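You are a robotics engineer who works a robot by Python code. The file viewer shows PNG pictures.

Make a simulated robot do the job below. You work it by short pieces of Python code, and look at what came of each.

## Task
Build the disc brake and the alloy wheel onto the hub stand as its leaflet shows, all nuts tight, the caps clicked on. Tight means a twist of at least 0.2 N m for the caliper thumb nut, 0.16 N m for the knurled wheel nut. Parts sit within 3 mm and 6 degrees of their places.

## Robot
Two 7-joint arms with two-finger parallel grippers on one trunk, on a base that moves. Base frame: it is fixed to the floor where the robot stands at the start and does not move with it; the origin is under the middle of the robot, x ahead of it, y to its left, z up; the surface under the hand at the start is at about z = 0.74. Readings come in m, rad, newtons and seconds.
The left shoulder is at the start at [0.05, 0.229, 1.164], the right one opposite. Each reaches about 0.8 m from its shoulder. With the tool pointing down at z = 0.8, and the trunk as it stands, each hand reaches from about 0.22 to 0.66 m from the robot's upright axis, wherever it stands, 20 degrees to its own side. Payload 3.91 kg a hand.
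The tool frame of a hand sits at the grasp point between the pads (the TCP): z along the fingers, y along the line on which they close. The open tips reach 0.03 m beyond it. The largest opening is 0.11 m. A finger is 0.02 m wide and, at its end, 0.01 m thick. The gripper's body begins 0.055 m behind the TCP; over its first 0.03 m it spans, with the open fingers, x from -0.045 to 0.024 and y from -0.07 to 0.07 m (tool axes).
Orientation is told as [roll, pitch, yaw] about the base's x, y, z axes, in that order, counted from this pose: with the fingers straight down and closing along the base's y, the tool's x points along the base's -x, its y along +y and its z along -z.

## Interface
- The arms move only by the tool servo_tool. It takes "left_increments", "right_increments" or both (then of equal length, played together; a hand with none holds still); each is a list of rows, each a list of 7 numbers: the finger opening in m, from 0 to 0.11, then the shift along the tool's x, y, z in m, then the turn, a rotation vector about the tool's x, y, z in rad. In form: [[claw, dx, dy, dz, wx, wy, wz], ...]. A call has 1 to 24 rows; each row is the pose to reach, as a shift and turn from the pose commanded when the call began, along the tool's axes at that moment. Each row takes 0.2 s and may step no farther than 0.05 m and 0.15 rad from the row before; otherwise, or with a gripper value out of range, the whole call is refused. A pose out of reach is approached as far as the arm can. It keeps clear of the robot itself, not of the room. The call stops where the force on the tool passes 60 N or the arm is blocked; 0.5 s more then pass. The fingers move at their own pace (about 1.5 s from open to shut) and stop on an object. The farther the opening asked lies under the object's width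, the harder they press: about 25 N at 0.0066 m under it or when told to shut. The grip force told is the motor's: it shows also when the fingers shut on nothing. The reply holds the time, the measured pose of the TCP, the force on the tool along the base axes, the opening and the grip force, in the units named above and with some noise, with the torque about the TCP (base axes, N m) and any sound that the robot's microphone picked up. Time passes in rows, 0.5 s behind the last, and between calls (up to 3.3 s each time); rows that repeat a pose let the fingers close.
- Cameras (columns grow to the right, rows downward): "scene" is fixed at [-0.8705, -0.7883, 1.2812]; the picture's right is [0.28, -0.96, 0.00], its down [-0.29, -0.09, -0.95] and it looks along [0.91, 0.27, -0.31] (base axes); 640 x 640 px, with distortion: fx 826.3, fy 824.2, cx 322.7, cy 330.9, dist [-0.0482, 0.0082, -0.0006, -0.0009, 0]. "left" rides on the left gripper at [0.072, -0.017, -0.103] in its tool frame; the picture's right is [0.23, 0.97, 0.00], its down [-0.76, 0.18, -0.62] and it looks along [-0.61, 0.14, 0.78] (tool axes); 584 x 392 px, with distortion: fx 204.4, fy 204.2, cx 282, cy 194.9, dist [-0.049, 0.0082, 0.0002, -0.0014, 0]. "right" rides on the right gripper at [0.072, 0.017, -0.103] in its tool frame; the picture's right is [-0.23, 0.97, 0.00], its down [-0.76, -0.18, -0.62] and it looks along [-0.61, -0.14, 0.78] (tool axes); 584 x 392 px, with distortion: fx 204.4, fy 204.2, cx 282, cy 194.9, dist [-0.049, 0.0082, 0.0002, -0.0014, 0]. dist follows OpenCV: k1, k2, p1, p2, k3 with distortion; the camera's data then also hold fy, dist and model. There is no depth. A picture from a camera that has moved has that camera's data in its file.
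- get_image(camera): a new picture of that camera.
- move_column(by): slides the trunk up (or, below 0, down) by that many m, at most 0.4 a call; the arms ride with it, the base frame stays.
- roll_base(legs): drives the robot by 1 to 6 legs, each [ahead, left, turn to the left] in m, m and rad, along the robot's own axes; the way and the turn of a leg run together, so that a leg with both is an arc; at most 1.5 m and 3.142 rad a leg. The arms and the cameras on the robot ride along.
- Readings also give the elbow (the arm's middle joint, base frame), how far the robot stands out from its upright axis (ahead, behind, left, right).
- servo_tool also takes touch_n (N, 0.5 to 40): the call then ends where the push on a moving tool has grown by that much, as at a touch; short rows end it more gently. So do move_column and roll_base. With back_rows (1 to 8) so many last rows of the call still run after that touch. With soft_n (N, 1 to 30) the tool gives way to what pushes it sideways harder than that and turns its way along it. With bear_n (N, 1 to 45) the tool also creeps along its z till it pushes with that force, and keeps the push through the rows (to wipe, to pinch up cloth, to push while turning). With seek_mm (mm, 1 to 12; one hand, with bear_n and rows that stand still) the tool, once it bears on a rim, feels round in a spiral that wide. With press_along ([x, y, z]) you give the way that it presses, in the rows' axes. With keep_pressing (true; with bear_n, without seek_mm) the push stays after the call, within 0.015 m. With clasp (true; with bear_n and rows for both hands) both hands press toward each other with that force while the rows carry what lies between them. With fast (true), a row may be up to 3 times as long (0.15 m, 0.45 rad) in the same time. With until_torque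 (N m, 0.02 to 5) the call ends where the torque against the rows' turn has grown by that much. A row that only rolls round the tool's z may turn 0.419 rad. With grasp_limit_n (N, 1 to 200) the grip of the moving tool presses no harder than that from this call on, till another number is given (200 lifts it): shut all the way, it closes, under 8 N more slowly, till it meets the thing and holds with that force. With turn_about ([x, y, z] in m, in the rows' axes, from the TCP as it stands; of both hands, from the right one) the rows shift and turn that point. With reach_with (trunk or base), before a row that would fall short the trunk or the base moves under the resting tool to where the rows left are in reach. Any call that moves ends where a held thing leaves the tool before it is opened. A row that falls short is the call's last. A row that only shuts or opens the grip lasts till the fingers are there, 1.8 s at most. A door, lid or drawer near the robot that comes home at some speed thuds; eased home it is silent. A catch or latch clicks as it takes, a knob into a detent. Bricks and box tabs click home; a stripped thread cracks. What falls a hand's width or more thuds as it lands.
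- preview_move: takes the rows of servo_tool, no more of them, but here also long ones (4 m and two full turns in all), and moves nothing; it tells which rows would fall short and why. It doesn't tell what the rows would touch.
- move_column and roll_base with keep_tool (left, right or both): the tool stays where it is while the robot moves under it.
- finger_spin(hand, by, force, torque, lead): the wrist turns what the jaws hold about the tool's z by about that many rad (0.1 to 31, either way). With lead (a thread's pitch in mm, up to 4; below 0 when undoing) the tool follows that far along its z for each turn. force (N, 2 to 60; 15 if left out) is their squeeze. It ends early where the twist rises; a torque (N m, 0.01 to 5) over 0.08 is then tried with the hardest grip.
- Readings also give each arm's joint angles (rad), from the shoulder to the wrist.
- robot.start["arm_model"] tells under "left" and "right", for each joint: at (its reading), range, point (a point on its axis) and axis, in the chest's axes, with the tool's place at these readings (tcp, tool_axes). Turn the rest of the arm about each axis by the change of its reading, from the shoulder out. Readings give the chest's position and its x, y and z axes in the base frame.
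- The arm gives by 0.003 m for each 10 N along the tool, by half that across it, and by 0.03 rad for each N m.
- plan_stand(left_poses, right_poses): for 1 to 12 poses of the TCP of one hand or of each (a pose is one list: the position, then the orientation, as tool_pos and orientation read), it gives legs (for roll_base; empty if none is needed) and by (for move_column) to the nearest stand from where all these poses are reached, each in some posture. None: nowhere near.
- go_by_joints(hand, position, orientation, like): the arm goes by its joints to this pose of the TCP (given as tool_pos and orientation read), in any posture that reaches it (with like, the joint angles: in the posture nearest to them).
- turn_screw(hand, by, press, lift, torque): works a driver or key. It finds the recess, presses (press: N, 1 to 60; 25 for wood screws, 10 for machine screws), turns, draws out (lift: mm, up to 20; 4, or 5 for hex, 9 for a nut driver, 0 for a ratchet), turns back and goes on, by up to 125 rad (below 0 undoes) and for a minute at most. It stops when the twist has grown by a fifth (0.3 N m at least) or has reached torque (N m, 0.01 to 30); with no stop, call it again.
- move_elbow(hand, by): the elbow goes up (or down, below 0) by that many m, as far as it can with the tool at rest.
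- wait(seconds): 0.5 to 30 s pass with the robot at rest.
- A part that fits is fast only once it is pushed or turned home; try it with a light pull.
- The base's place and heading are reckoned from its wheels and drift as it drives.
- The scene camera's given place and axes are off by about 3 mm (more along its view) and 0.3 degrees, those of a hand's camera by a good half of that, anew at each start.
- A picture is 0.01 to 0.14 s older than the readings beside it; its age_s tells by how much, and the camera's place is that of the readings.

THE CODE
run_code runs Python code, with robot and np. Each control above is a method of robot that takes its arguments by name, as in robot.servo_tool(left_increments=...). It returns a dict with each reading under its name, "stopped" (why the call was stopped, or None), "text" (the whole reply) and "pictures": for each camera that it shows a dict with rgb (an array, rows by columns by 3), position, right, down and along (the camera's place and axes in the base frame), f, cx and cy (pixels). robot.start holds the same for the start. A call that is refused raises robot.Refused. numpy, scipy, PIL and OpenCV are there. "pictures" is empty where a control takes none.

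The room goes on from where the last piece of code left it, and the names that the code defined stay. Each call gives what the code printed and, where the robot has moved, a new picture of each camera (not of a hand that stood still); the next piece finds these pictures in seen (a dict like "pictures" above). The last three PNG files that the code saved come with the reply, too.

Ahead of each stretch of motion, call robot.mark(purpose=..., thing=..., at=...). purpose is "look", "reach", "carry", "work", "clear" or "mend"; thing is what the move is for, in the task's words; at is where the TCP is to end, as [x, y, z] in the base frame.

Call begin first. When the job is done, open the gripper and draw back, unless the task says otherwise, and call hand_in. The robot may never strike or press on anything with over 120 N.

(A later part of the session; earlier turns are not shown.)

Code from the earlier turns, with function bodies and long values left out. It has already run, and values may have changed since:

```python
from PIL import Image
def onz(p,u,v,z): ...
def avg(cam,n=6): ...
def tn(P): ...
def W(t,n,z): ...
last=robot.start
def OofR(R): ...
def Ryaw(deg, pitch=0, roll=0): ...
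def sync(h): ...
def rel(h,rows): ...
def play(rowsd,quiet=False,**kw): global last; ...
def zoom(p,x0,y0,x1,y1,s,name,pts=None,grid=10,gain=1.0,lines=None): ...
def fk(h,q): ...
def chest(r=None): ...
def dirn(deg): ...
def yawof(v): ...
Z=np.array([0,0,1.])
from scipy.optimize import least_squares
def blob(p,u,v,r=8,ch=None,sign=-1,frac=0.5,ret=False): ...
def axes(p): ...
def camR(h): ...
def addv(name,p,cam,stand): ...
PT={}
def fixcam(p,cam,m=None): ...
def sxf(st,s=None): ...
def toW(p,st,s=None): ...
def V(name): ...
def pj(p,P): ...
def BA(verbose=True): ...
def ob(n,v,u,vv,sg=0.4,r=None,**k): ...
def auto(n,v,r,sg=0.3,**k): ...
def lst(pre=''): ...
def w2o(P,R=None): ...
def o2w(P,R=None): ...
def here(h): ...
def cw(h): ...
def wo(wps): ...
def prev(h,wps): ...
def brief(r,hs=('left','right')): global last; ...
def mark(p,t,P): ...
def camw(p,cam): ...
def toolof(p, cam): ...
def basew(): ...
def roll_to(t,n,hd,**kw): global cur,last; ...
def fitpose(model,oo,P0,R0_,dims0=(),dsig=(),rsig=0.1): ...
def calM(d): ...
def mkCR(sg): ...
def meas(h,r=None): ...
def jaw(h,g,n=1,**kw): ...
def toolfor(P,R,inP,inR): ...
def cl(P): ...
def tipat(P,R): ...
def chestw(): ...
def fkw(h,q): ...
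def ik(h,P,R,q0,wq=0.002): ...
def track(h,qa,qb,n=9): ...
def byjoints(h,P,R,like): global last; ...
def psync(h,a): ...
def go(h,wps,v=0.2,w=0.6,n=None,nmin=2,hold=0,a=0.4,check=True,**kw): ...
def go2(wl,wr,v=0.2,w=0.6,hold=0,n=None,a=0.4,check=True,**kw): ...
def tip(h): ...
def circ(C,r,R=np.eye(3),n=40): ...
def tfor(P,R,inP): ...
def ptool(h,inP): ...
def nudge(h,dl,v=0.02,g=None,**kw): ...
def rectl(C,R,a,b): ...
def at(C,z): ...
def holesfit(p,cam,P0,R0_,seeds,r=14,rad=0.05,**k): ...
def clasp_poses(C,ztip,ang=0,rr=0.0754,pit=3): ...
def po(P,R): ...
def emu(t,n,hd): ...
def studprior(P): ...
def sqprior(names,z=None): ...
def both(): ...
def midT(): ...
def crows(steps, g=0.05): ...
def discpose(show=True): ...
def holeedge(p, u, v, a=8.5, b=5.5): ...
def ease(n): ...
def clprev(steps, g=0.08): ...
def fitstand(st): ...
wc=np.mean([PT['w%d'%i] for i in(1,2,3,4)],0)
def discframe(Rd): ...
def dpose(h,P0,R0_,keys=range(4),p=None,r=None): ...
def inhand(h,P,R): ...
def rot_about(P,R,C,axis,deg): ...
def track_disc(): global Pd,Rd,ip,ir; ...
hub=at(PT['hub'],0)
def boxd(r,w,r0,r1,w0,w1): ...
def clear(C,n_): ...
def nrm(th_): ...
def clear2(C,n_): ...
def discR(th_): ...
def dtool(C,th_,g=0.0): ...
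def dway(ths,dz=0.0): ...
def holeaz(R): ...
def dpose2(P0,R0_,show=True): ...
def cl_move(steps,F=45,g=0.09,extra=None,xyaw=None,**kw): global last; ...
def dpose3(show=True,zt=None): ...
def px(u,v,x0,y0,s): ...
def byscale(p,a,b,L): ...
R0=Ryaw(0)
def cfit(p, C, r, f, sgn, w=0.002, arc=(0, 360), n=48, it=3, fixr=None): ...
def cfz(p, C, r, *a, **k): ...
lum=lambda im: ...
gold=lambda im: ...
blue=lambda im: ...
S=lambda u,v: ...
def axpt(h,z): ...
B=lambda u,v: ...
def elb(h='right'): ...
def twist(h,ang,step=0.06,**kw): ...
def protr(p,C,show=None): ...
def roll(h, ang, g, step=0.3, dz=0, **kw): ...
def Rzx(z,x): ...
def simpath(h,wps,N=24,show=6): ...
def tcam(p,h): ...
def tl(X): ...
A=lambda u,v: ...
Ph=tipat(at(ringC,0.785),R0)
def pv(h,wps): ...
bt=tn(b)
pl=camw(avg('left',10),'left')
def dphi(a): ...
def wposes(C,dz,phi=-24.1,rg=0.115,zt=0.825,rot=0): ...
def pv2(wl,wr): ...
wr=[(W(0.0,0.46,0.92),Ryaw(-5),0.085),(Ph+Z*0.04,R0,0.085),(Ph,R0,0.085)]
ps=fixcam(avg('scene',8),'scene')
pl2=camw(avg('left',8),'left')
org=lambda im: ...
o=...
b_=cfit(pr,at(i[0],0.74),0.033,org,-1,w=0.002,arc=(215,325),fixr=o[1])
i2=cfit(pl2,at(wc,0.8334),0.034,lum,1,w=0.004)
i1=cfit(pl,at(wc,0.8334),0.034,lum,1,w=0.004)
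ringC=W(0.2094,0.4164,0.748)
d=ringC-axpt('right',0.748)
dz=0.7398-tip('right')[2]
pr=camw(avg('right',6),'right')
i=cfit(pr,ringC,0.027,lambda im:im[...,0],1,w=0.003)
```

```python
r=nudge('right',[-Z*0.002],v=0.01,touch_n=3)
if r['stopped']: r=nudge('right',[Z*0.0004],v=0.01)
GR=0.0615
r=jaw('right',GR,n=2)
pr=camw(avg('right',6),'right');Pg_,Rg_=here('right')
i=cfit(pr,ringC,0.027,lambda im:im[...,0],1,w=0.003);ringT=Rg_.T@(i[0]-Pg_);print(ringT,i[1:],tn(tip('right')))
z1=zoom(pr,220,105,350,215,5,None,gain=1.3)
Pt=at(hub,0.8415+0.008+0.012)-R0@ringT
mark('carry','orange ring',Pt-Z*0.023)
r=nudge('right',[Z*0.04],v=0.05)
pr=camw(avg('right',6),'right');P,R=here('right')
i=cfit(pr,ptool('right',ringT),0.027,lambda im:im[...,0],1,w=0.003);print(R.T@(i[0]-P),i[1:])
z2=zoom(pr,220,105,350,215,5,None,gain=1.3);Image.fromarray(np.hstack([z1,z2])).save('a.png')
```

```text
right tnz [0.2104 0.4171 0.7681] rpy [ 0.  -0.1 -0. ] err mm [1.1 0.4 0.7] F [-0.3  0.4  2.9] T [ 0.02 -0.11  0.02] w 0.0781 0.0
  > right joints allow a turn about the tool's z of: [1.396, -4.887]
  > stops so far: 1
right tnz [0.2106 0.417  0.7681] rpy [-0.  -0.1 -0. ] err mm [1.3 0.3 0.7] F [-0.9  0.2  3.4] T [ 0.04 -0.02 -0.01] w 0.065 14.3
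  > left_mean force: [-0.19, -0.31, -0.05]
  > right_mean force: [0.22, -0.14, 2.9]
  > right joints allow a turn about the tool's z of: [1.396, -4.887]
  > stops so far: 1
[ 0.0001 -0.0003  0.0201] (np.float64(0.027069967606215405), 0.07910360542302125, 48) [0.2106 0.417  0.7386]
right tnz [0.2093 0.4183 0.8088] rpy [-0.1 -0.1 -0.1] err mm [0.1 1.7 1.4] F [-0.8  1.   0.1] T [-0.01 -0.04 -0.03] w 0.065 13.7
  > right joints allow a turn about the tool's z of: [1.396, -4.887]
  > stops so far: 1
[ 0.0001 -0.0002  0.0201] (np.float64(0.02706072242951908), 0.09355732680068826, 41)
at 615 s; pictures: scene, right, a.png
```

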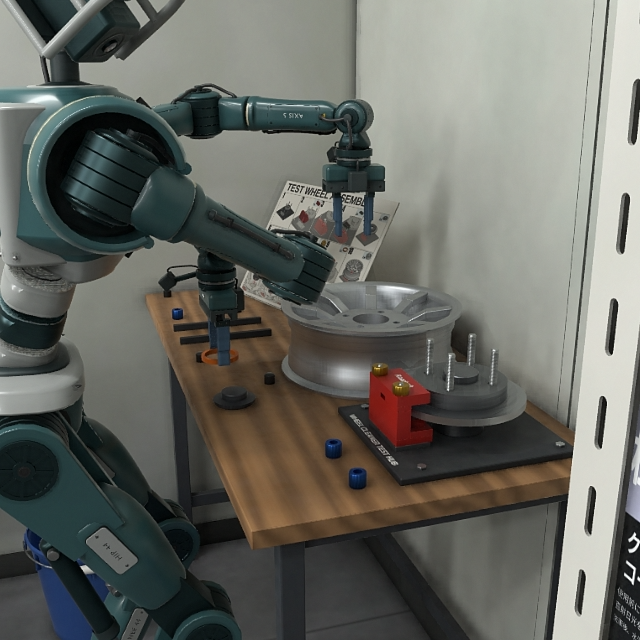

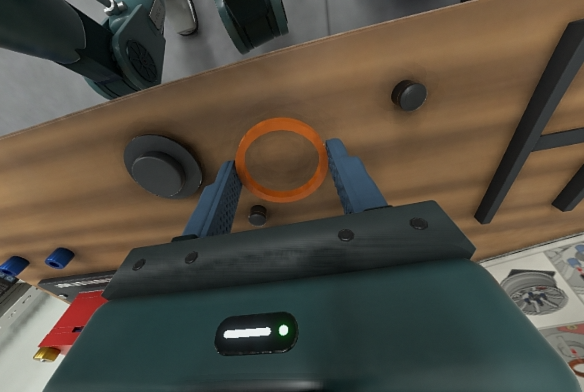

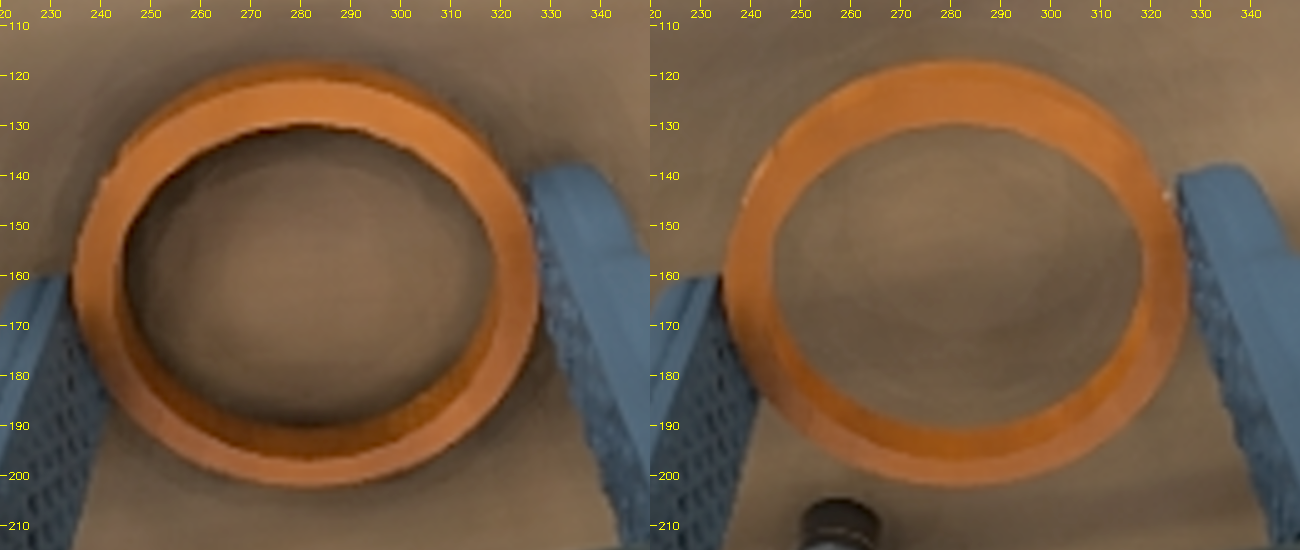

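```python
zt=0.898+0.0295
r=go('right',[(W(0.02,0.47,0.87),R0,GR),(W(-0.08,0.56,zt-0.01),R0,GR),(W(-0.12,0.65,zt),R0,GR),(at(Pt,zt),R0,GR)],v=0.1,a=0.3,hold=1)
pr=camw(avg('right',8),'right');p_r2=pr
zoom(pr,210,95,360,215,8,'a.png',gain=1.5);print(elb())
```

```text
right tnz [-0.1344  0.7139  0.9283] rpy [-0.  -0.1  0.1] err mm [-0.8 -1.   0.8] F [0.8 0.2 0.6] T [-0.01  0.01 -0.02] w 0.065 14.6
  > right joints allow a turn about the tool's z of: [2.269, -3.84]
  > stops so far: 1
[-0.3363  0.4928  1.1049]
at 621 s; pictures: scene, right, a.png
```

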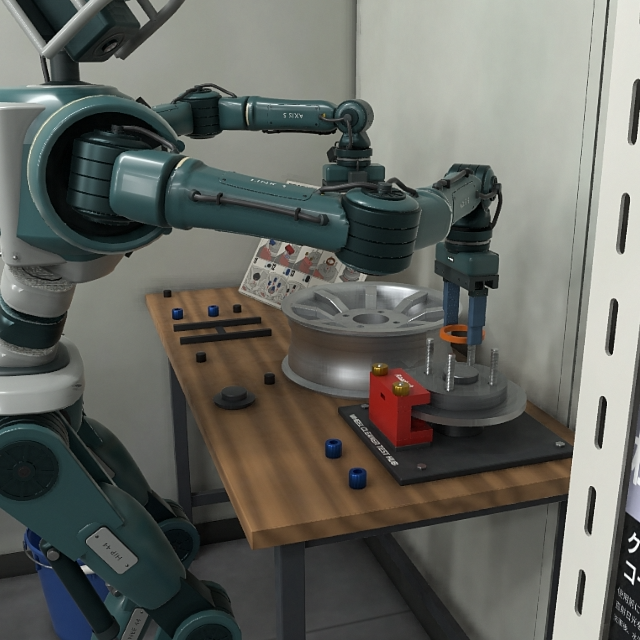

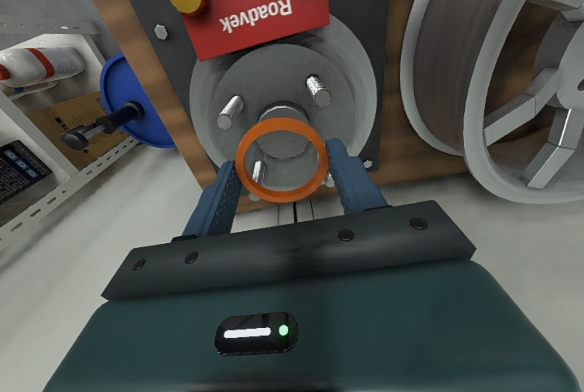

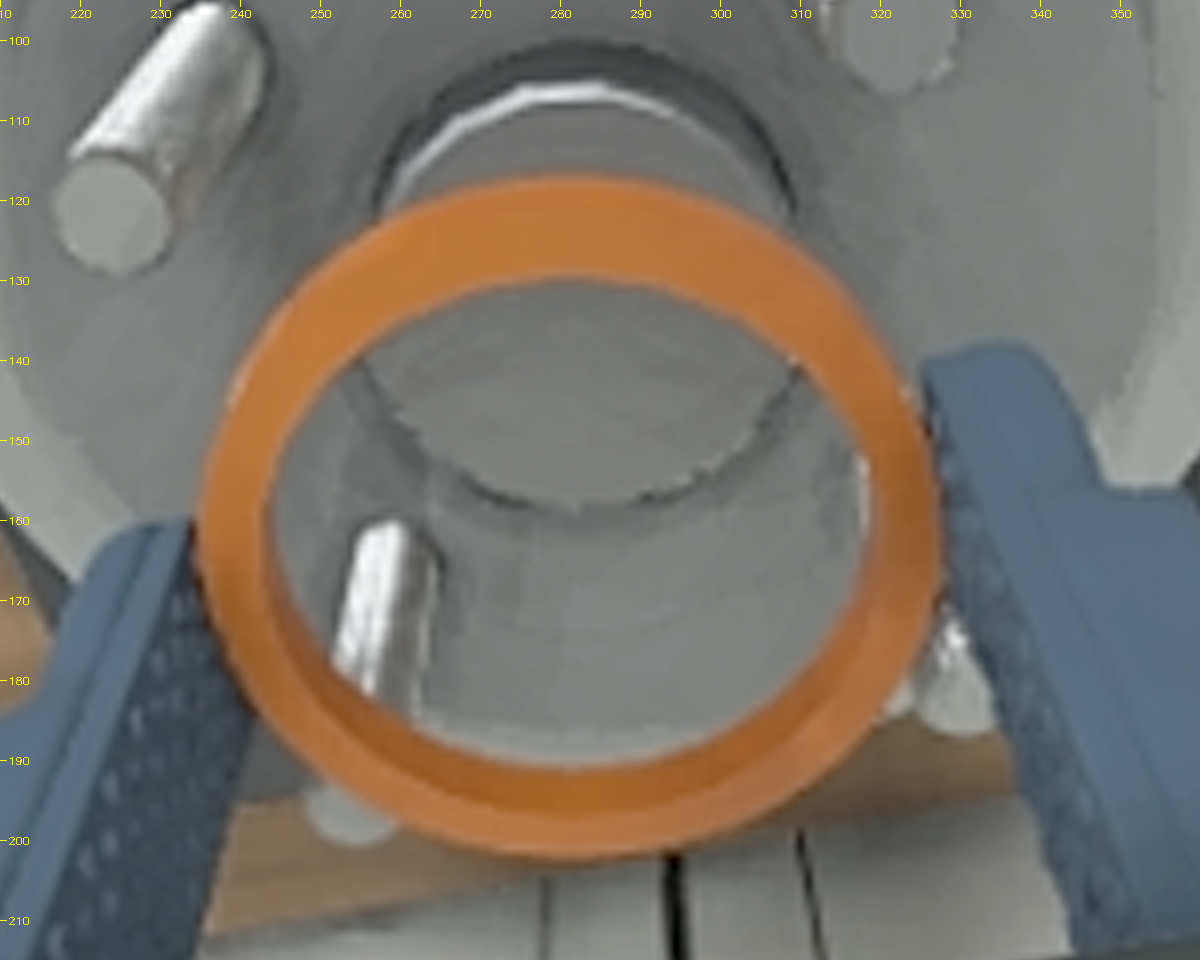

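```python
A=lambda u,v:px(u,v,210,95,8)
a,b=byscale(pr,A(112,213),A(897,34),0.0707);print(a,b,(a+b)/2)
for n_,q in [('s2',(112,213)),('s1',(897,34)),('s3',(355,800)),('s4',(957,698))]: print(n_,tn(onz(pr,*A(*q),0.884)),tn(PT[n_]))
pts=np.array([tn(onz(pr,*A(*q),0.8415)) for q in [(580,99),(470,135),(680,122),(578,505),(400,425),(740,452),(470,483),(790,380),(370,365)]])
s=least_squares(lambda x:np.linalg.norm(pts[:,:2]-x[:2],axis=1)-x[2],[-0.134,0.715,0.025]);print('spigot',s.x,np.round(s.fun*1000,1))
print('ring',tn(ptool('right',ringT)))
zoom(pr,195,55,360,215,6,'a.png',gain=1.5);
```

```text
[-0.1693  0.6803  0.8857] [-0.0986  0.6813  0.8857] [-0.134   0.6808  0.8857]
s2 [-0.1699  0.6807  0.884 ] [-0.1693  0.6794  0.8843]
s1 [-0.0984  0.6817  0.884 ] [-0.0986  0.6795  0.8843]
s3 [-0.1696  0.7513  0.884 ] [-0.1693  0.7501  0.8843]
s4 [-0.0998  0.7528  0.884 ] [-0.0986  0.7502  0.8843]
spigot [-0.1343  0.7179  0.0263] [-0.  -0.5 -0.1 -1.3  0.5  0.3 -0.1  0.6  0.6]
ring [-0.1347  0.7138  0.9082]
at 621 s; pictures: a.png
```

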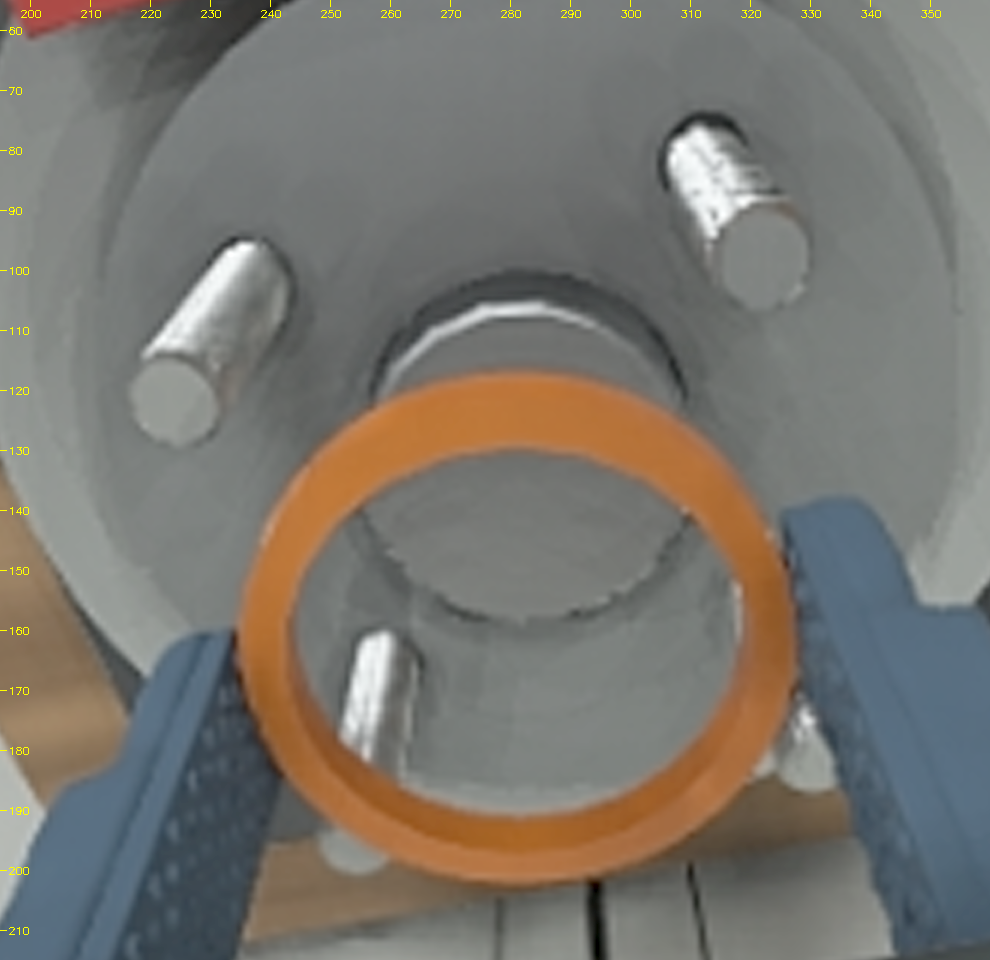

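```python
d=W(0.0004,0.0018,0)
r=nudge('right',[d-Z*0.008,d-Z*0.051],v=0.05,hold=1)
pr=camw(avg('right',8),'right');p_r3=pr;print(tn(tip('right')))
zoom(pr,195,85,365,220,7,'a.png',gain=1.5);
ps=fixcam(avg('scene',8),'scene');zoom(ps,420,335,505,395,12,'b.png',gain=1.6);
```

```text
right tnz [-0.135   0.7157  0.8775] rpy [-0.  -0.1 -0.1] err mm [-1.7 -1.   1. ] F [ 0.  -0.6  0.1] T [ 0.01  0.03 -0.02] w 0.065 14.9
  > right joints allow a turn about the tool's z of: [2.269, -3.665]
  > stops so far: 1
[-0.135   0.7157  0.848 ]
at 622 s; pictures: scene, right, a.png, b.png
```

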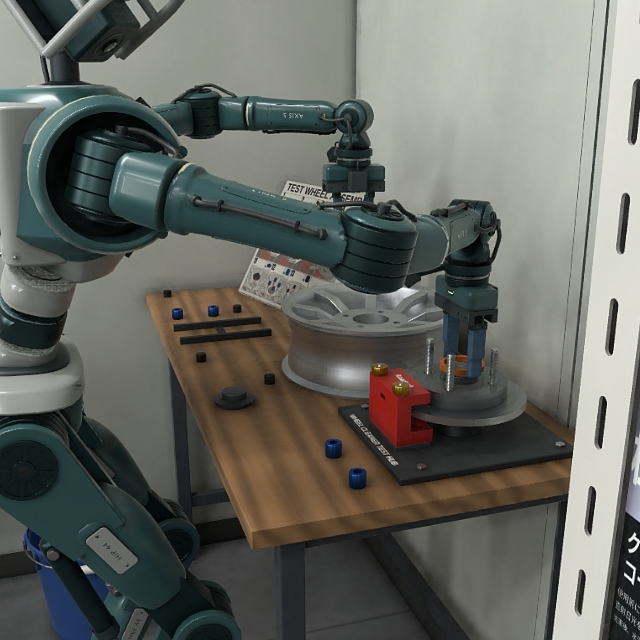

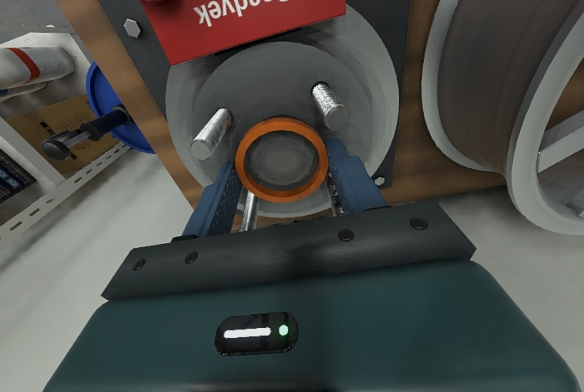

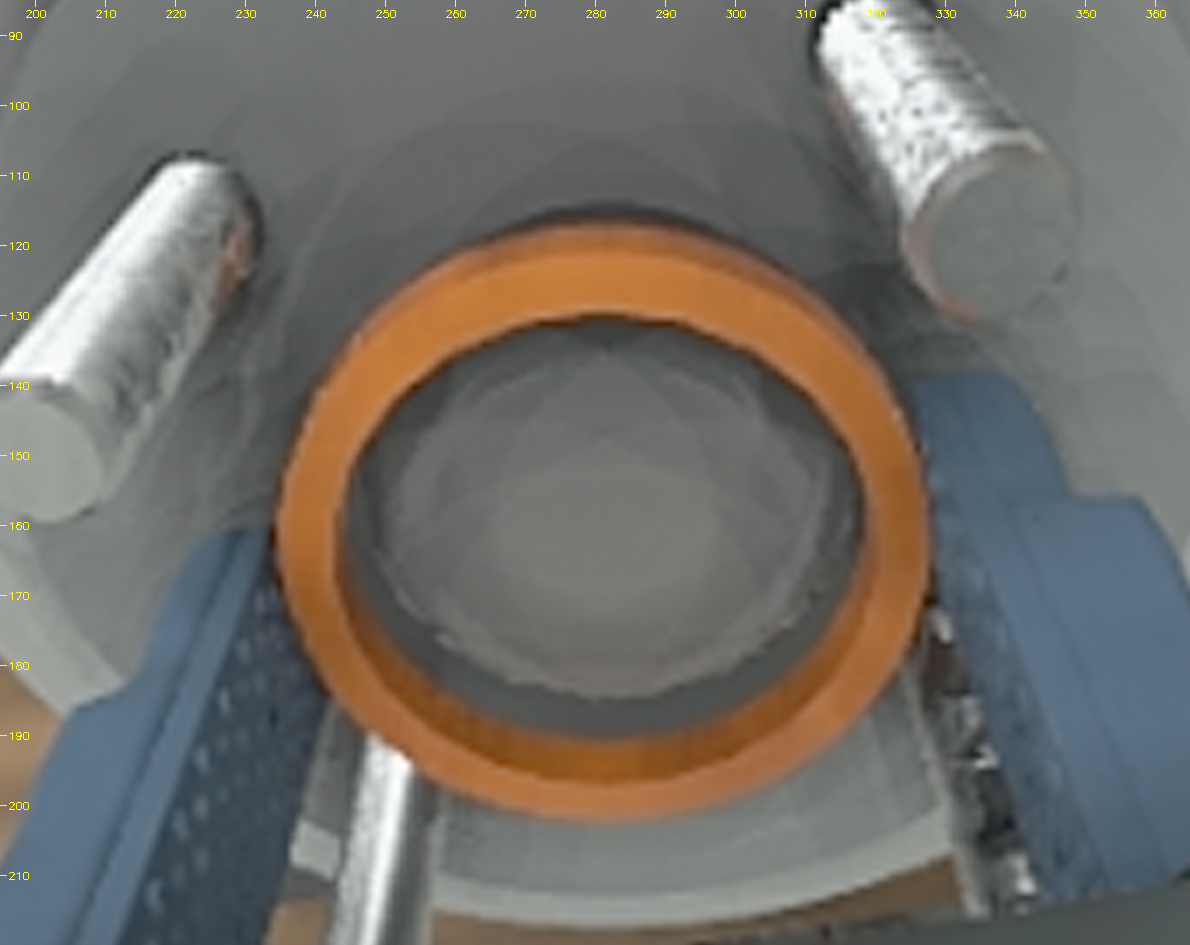

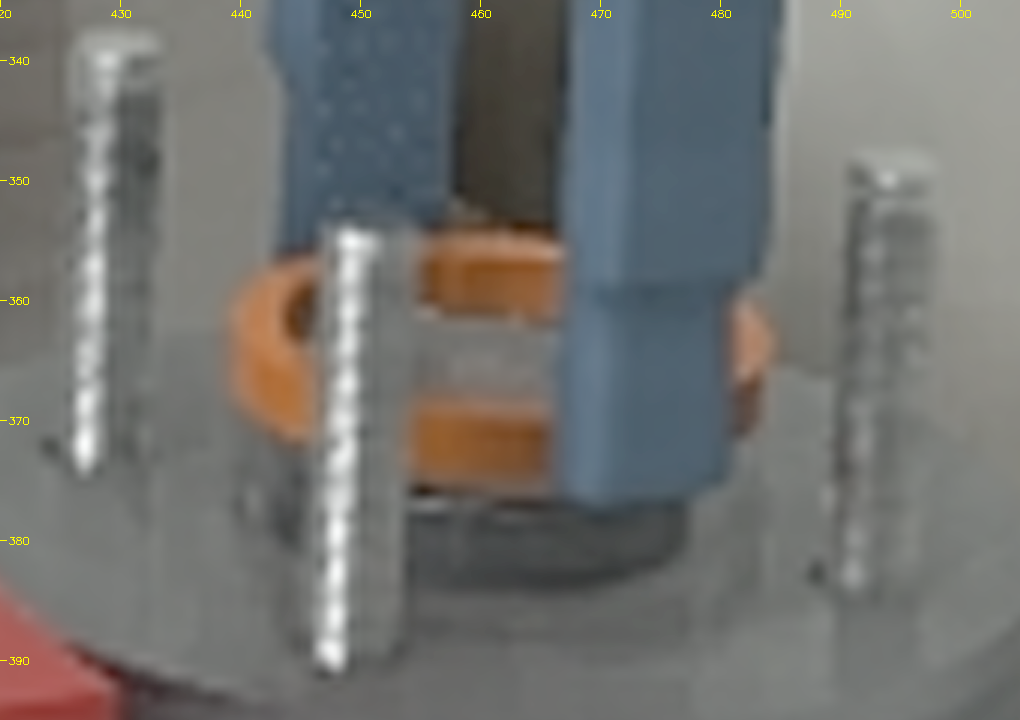

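```python
A=lambda u,v:px(u,v,195,85,7)
a,b=byscale(pr,A(35,458),A(1000,237),0.0707);print(a,b,(a+b)/2+[0,0.03535,0])
pts=np.array([tn(onz(pr,*A(*q),0.8415)) for q in [(610,698),(440,638),(385,570),(368,490),(770,645),(825,570),(843,480),(520,682),(700,682)]])
s=least_squares(lambda x:np.linalg.norm(pts[:,:2]-x[:2],axis=1)-x[2],[-0.134,0.715,0.025]);print('spigot',s.x,np.round(s.fun*1000,1))
zt=tip('right')[2]
pts=np.array([tn(onz(pr,*A(*q),zt)) for q in [(605,740),(440,690),(380,630),(770,680),(835,600),(520,730),(700,722)]])
s=least_squares(lambda x:np.linalg.norm(pts[:,:2]-x[:2],axis=1)-x[2],[-0.134,0.715,0.025]);print('ring bottom inner',s.x,np.round(s.fun*1000,1))
o=cfit(pr,at(ptool('right',ringT),zt+0.0085),0.0325,lambda im:im[...,0]-im[...,2],-1,w=0.002,arc=(-10,190));print('ring top outer',tn(o[0]),o[1:])
i=cfit(pr,o[0],0.027,lambda im:im[...,0]-im[...,2],1,w=0.002,arc=(190,350));print('ring top inner',tn(i[0]),i[1:])
```

```text
[-0.17    0.6796  0.8855] [-0.0993  0.6798  0.8855] [-0.1346  0.7151  0.8855]
spigot [-0.1352  0.7163  0.0261] [-0.1 -0.   0.3 -0.   0.4 -0.  -0.2 -0.3  0. ]
ring bottom inner [-0.1362  0.7166  0.0269] [-0.  -0.1 -0.  -0.2  0.1  0.1  0. ]
ring top outer [-0.1354  0.716   0.8565] (np.float64(0.03279451218482208), 0.08087239562805035, 48)
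ring top inner [-0.1353  0.7162  0.8565] (np.float64(0.027273389034029063), 0.05409643279744546, 48)
at 622 s; pictures: none, as the robot has not moved
```

```python
d=W(0.0005,-0.0002,0)
r=nudge('right',[d-Z*0.003,d-Z*0.021],v=0.015,touch_n=4)
print(tn(tip('right')))
pr=camw(avg('right',8),'right')
zoom(pr,195,85,365,220,7,'a.png',gain=1.5);
ps=fixcam(avg('scene',8),'scene');zoom(ps,420,335,505,395,12,'b.png',gain=1.6);
```

```text
right tnz [-0.133   0.717   0.8591] rpy [-0.1 -0.1 -0.1] err mm [0. 0. 0.] F [ 0.6 -0.2  1. ] T [ 0.01 -0.   -0.02] w 0.065 14.7
  > right joints allow a turn about the tool's z of: [2.269, -3.665]
  > stops so far: 1
  > stopped in row 9 (right hand): the force on the tool changed by as much as was asked; the commanded pose now lies on the row's line, as far along as the tool got
STOPPED stopped in row 9 (right hand): the force on the tool changed by as much as was asked; the commanded pose now lies on the row's line, as far along as the tool got
[-0.1331  0.7171  0.8296]
at 625 s; pictures: scene, right, a.png, b.png
```

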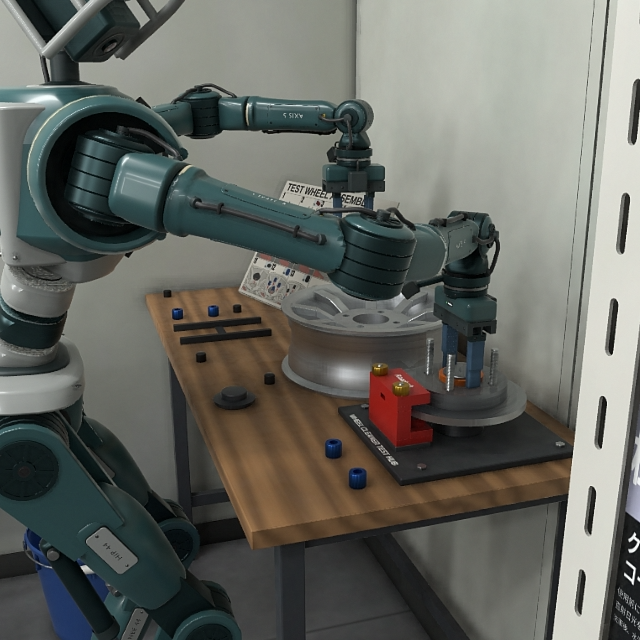

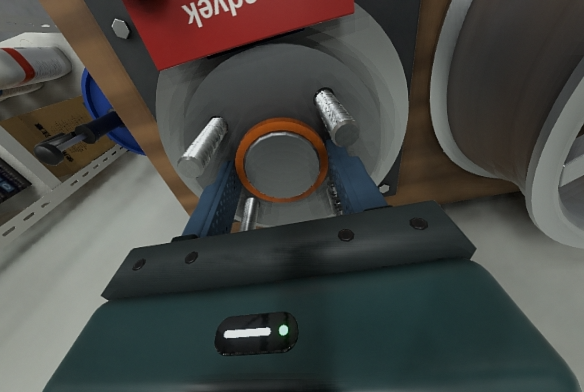

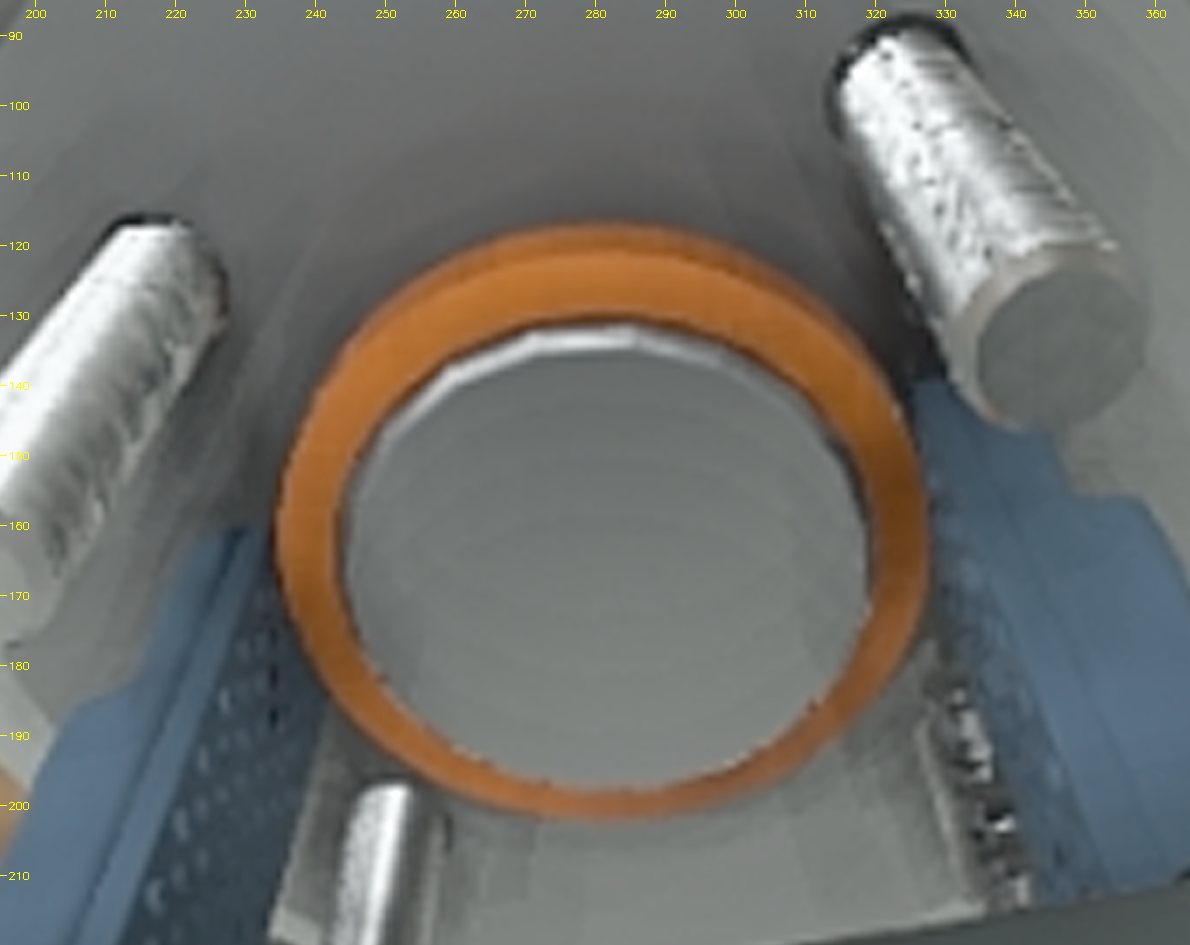

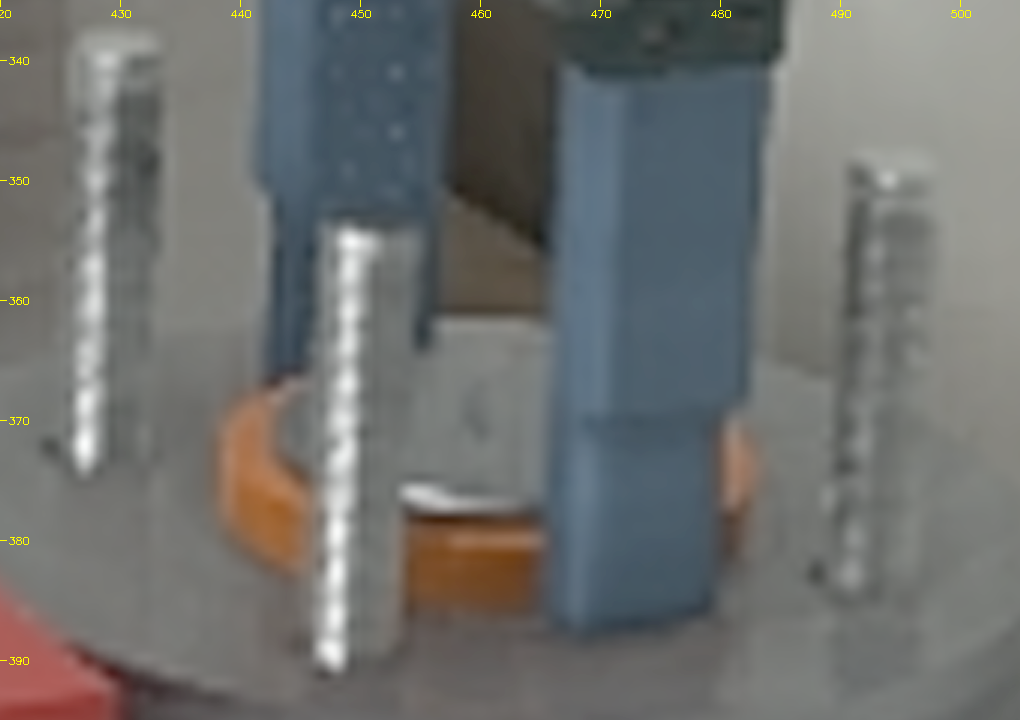

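```python
mark('clear','orange ring',cw('right')[0]+Z*0.075)
r=jaw('right',0.075,quiet=True)
r=nudge('right',[Z*0.075],v=0.1)
p_hub=camw(avg('right',8),'right')
zoom(p_hub,195,55,360,215,6,'c.png',gain=1.5);
hl,hr=wposes(wc,0.055,rg=0.118)
mark('reach','wheel',wposes(wc,0,rg=0.118)[1][0])
wl=[(W(0.288,0.66,0.975),Ryaw(170),0.042),(hl[0]+Z*0.02,hl[1],0.042),(hl[0],hl[1],0.042)]
wr=[(W(-0.03,0.73,0.945),Ryaw(-35),0.042),(hr[0]+Z*0.02,hr[1],0.042),(hr[0],hr[1],0.042)]
r=go2(wl,wr,v=0.12,w=0.7,hold=1,a=0.4)
pl=camw(avg('left',8),'left');pr=camw(avg('right',8),'right');print(elb('left'),elb('right'),last['left_joint angles'],last['right_joint angles'])
zoom(pl,170,0,400,215,5,'a.png',gain=1.0);zoom(pr,170,0,400,215,5,'b.png',gain=1.0);
```

```text
right tnz [-0.1328  0.7164  0.9349] rpy [ 0.  -0.1 -0.1] err mm [ 0.2 -0.7  0.8] F [ 1.1 -0.2  0. ] T [ 0.01  0.01 -0.03] w 0.075 0.1
  > right joints allow a turn about the tool's z of: [2.269, -3.665]
  > stops so far: 1
left tnz [0.2908 0.6446 0.9087] rpy [ -0.2  -0.1 114. ] err mm [ 1.3  0.  -0.8] F [-0.3  0.6 -0.1] T [ 0.05  0.01 -0.01] w 0.0419 0.0
right tnz [0.0741 0.74   0.9115] rpy [ -0.    0.4 -65.6] err mm [ 0.  -0.9  2. ] F [-0.3  0.2  0.5] T [0.04 0.03 0.  ] w 0.0421 0.1
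  > left joints allow a turn about the tool's z of: [2.618, -3.316]
  > right joints allow a turn about the tool's z of: [1.047, -4.887]
  > stops so far: 1
[0.4849 0.42   1.1475] [-0.1395  0.5273  1.099 ] [1.536, 0.763, -1.707, 1.602, -1.604, 1.414, -0.372] [1.375, -0.026, -1.346, 0.782, 1.274, -1.588, 1.995]
at 631 s; pictures: scene, right, left, c.png, a.png, b.png
```

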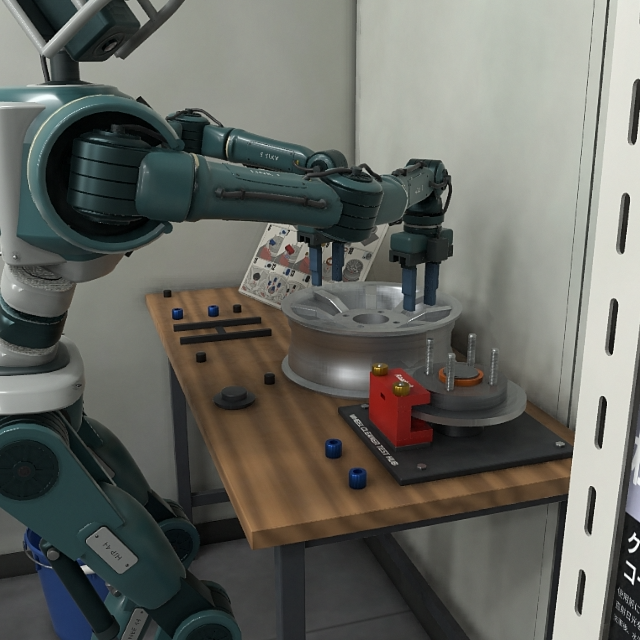

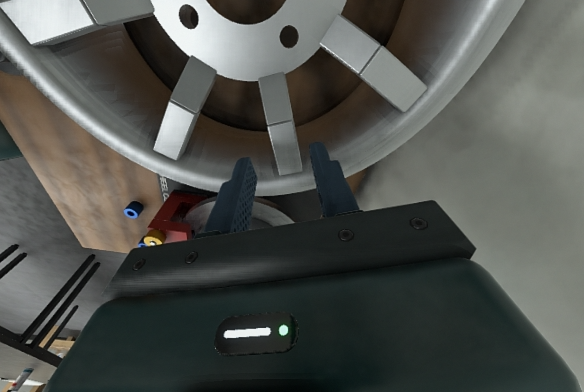

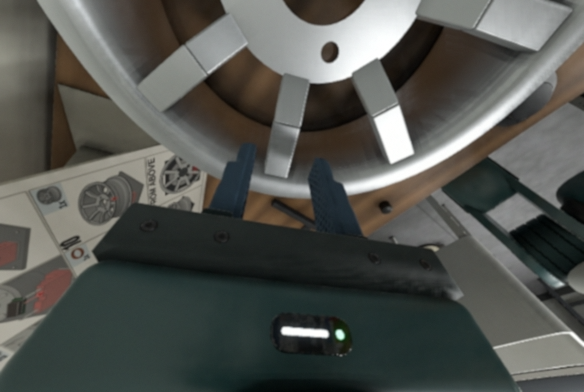

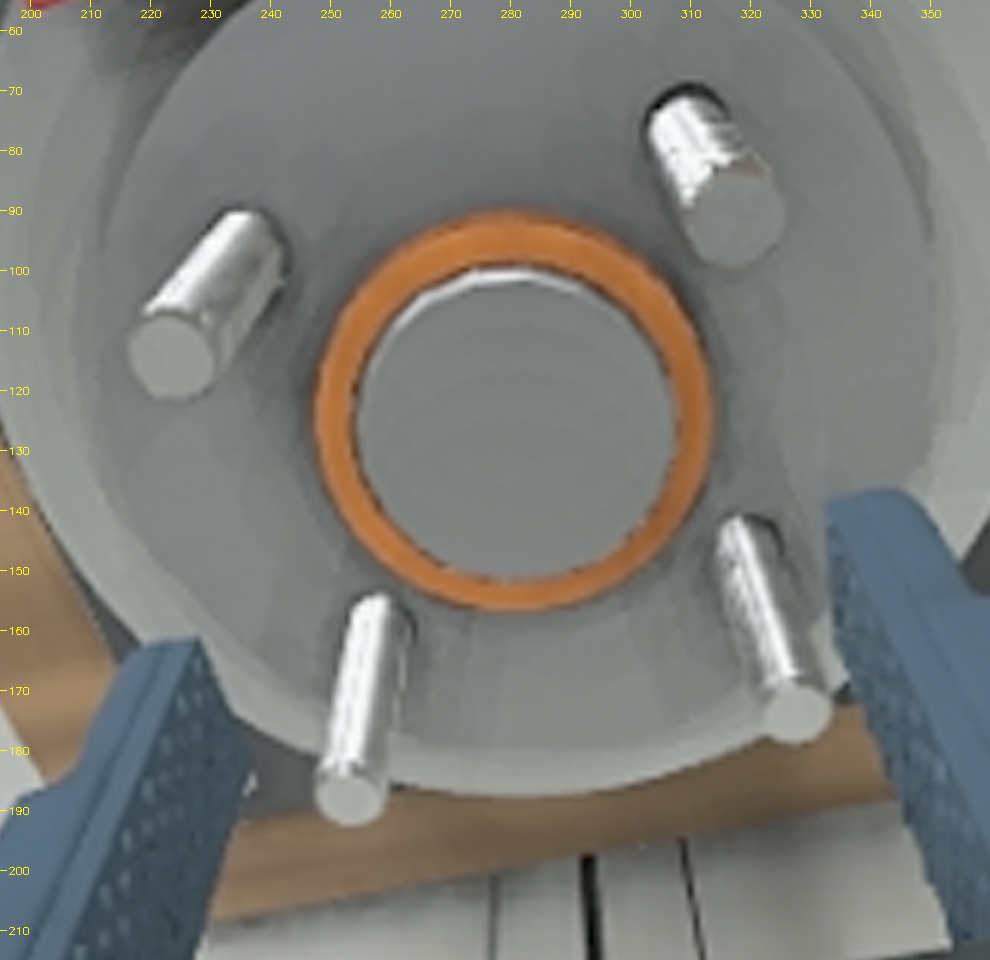

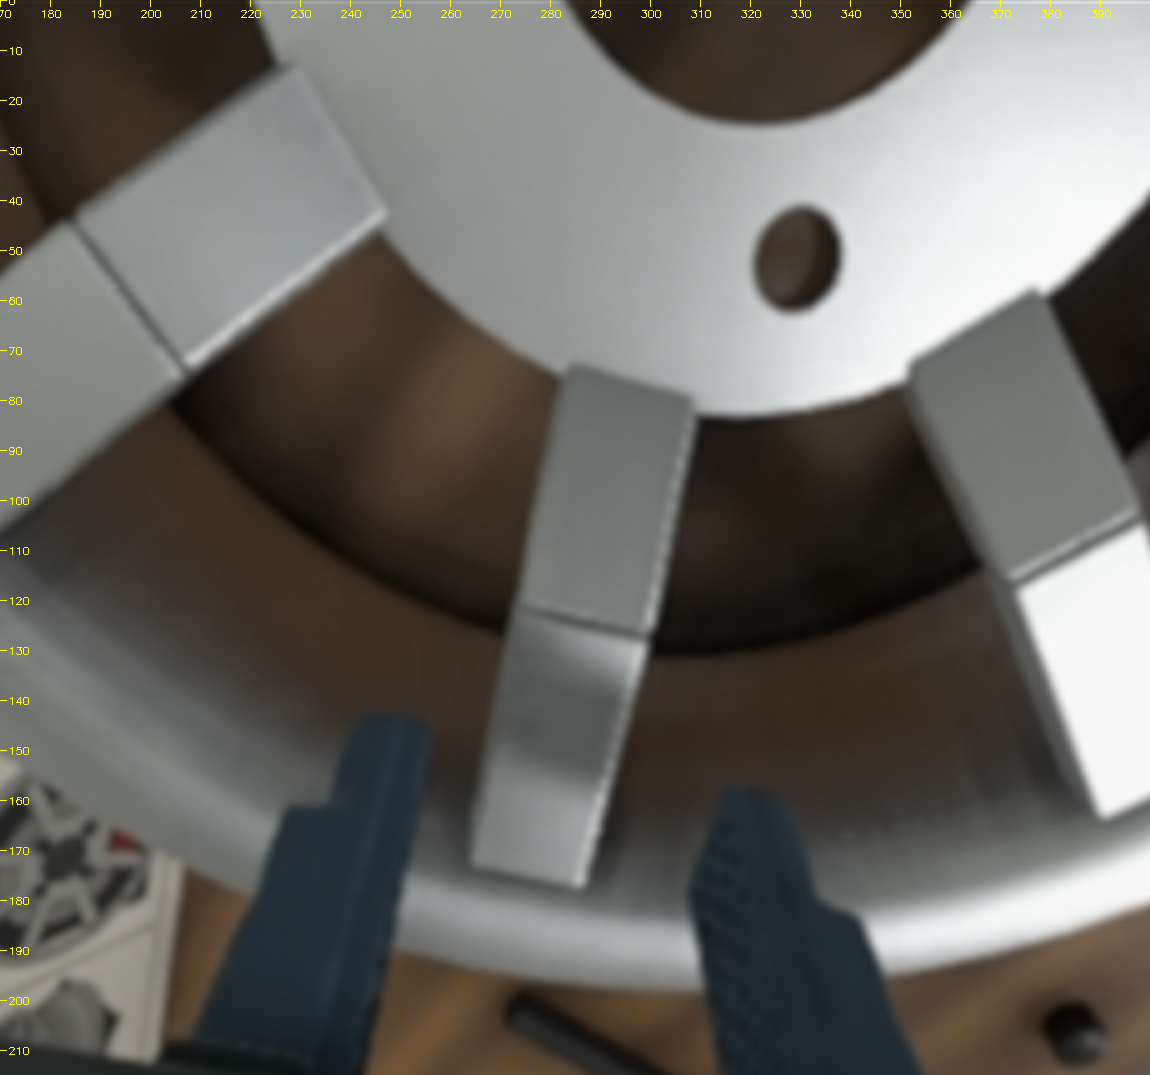

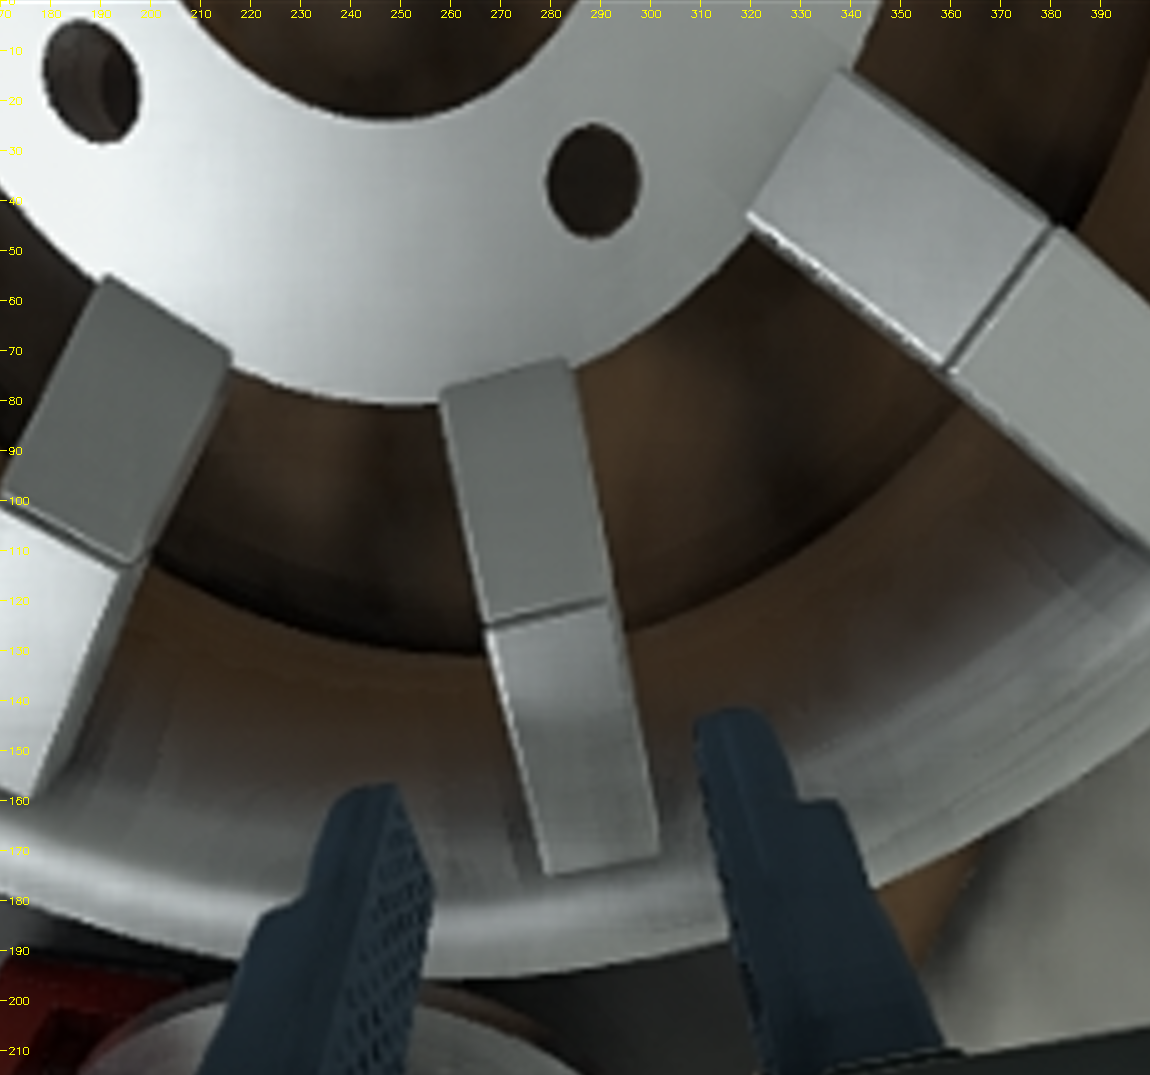

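```python
A=lambda u,v:px(u,v,170,0,5)
def phi_of(d): d=tn(d);return np.degrees(np.arctan2(d[1],d[0]))
for h,p,qs in [('left',pl,[(517,603),(652,635),(470,863),(586,886)]),('right',pr,[(484,627),(608,598),(548,877),(660,851)])]:
    k=[onz(p,*A(*q),z) for q,z in zip(qs,(0.851,0.851,0.859,0.859))]
    m1=(k[0]+k[1])/2;m2=(k[2]+k[3])/2;P,R=here(h)
    print(h,'knee',tn(m1),'end',tn(m2),'w',np.linalg.norm(k[0]-k[1]),np.linalg.norm(k[2]-k[3]),'phi',phi_of(m2-m1),'in tool',np.round(R.T@(m1-P),4),np.round(R.T@(m2-P),4),'r',np.linalg.norm((m1-wc)[:2]),np.linalg.norm((m2-wc)[:2]))
hw={}
for nm,p,q in [('L',pl,(798,258)),('R1',pr,(594,181)),('R2',pr,(92,81))]:
    o=cfit(p,onz(p,*A(*q),0.8334),0.007,lum,1,w=0.002);hw[nm]=o[0];print(nm,tn(o[0]),o[1:],phi_of(o[0]-wc))
for p,arc in ((pl,(-75,25)),(pr,(105,205))):
    o=cfit(p,at(wc,0.8334),0.033,lum,1,w=0.003,arc=arc,fixr=0.0332);print('bore',tn(o[0]),o[1:])
B=lambda u,v:px(u,v,195,55,6)
st=[onz(p_hub,*B(*q),0.884) for q in [(737,218),(172,357),(350,798),(797,713)]];print([tn(x) for x in st],tn(np.mean(st,0)),[round(phi_of(x-np.mean(st,0)),1) for x in st],[round(np.linalg.norm(x-np.mean(st,0)),4) for x in st])
```

```text
left knee [0.2736 0.6533 0.851 ] end [0.3137 0.6349 0.859 ] w 0.022043365001455942 0.021085253200360362 phi -24.626909060045424 in tool [ 0.0194 -0.0008  0.0576] [-0.0247 -0.0003  0.0497] r 0.0999092138255855 0.14399251768035792
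right knee [0.0916 0.7343 0.851 ] end [0.0514 0.7526 0.859 ] w 0.020696286823246365 0.020893172198413405 phi 155.52832514035345 in tool [0.0178 0.002  0.0606] [-0.0263  0.0021  0.0523] r 0.0993684258808947 0.14350512264579005
L [0.2175 0.6575 0.8334] (np.float64(0.00646008602122104), 0.05568445723969735, 48) -44.61326913317571
R1 [0.1488 0.7304 0.8334] (np.float64(0.006746463821691991), 0.049334244606298164, 48) 131.19147369425446
R2 [0.1472 0.6597 0.8334] (np.float64(0.00672060314115781), 0.054236629118091, 48) -136.31749901501865
bore [0.1832 0.6933 0.8334] (0.0332, 0.036323196324680035, 42)
bore [0.183  0.6943 0.8334] (0.0332, 0.024340192702525243, 40)
[array([-0.0981,  0.6802,  0.884 ]), array([-0.1685,  0.6798,  0.884 ]), array([-0.1686,  0.7502,  0.884 ]), array([-0.0982,  0.7507,  0.884 ])] [-0.1333  0.7152  0.884 ] [np.float64(-44.8), np.float64(-134.8), np.float64(135.2), np.float64(45.2)] [np.float64(0.0497), np.float64(0.0499), np.float64(0.0497), np.float64(0.0499)]
at 631 s; pictures: none, as the robot has not moved
```

```python
wl=[];wr=[]
for h,lst_,dy,yw in (('left',wl,-0.0012,114.5),('right',wr,0.0025,-65.5)):
    P,R=cw(h);Pm,Rm=here(h);d=R@np.array([0,dy,0]);dz=0.822-tip(h)[2]
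    Rn=Ryaw(yw)@Rm.T@R
    lst_+= [(P+d+Z*dz*0.3,Rn,0.038),(P+d+Z*dz,Rn,0.038)]
r=go2(wl,wr,v=0.05,hold=1,a=0,touch_n=8)
pl=camw(avg('left',6),'left');pr=camw(avg('right',6),'right')
Image.fromarray(np.hstack([zoom(pl,230,110,340,215,6,None),zoom(pr,230,110,340,215,6,None)])).save('a.png')
```

```text
left tnz [0.2901 0.6465 0.8523] rpy [  0.2   0.2 114.5] err mm [ 0.1  0.8 -0. ] F [-0.1  0.9  0.1] T [0.01 0.04 0.01] w 0.0378 0.0
right tnz [0.0735 0.7432 0.8506] rpy [ -0.1  -0.4 -65.6] err mm [-1.7  0.1  1.1] F [-0.1  0.  -0.2] T [0.   0.05 0.  ] w 0.038 0.1
  > left joints allow a turn about the tool's z of: [2.618, -3.316]
  > right joints allow a turn about the tool's z of: [1.047, -4.887]
  > stops so far: 1
at 635 s; pictures: scene, right, left, a.png
```

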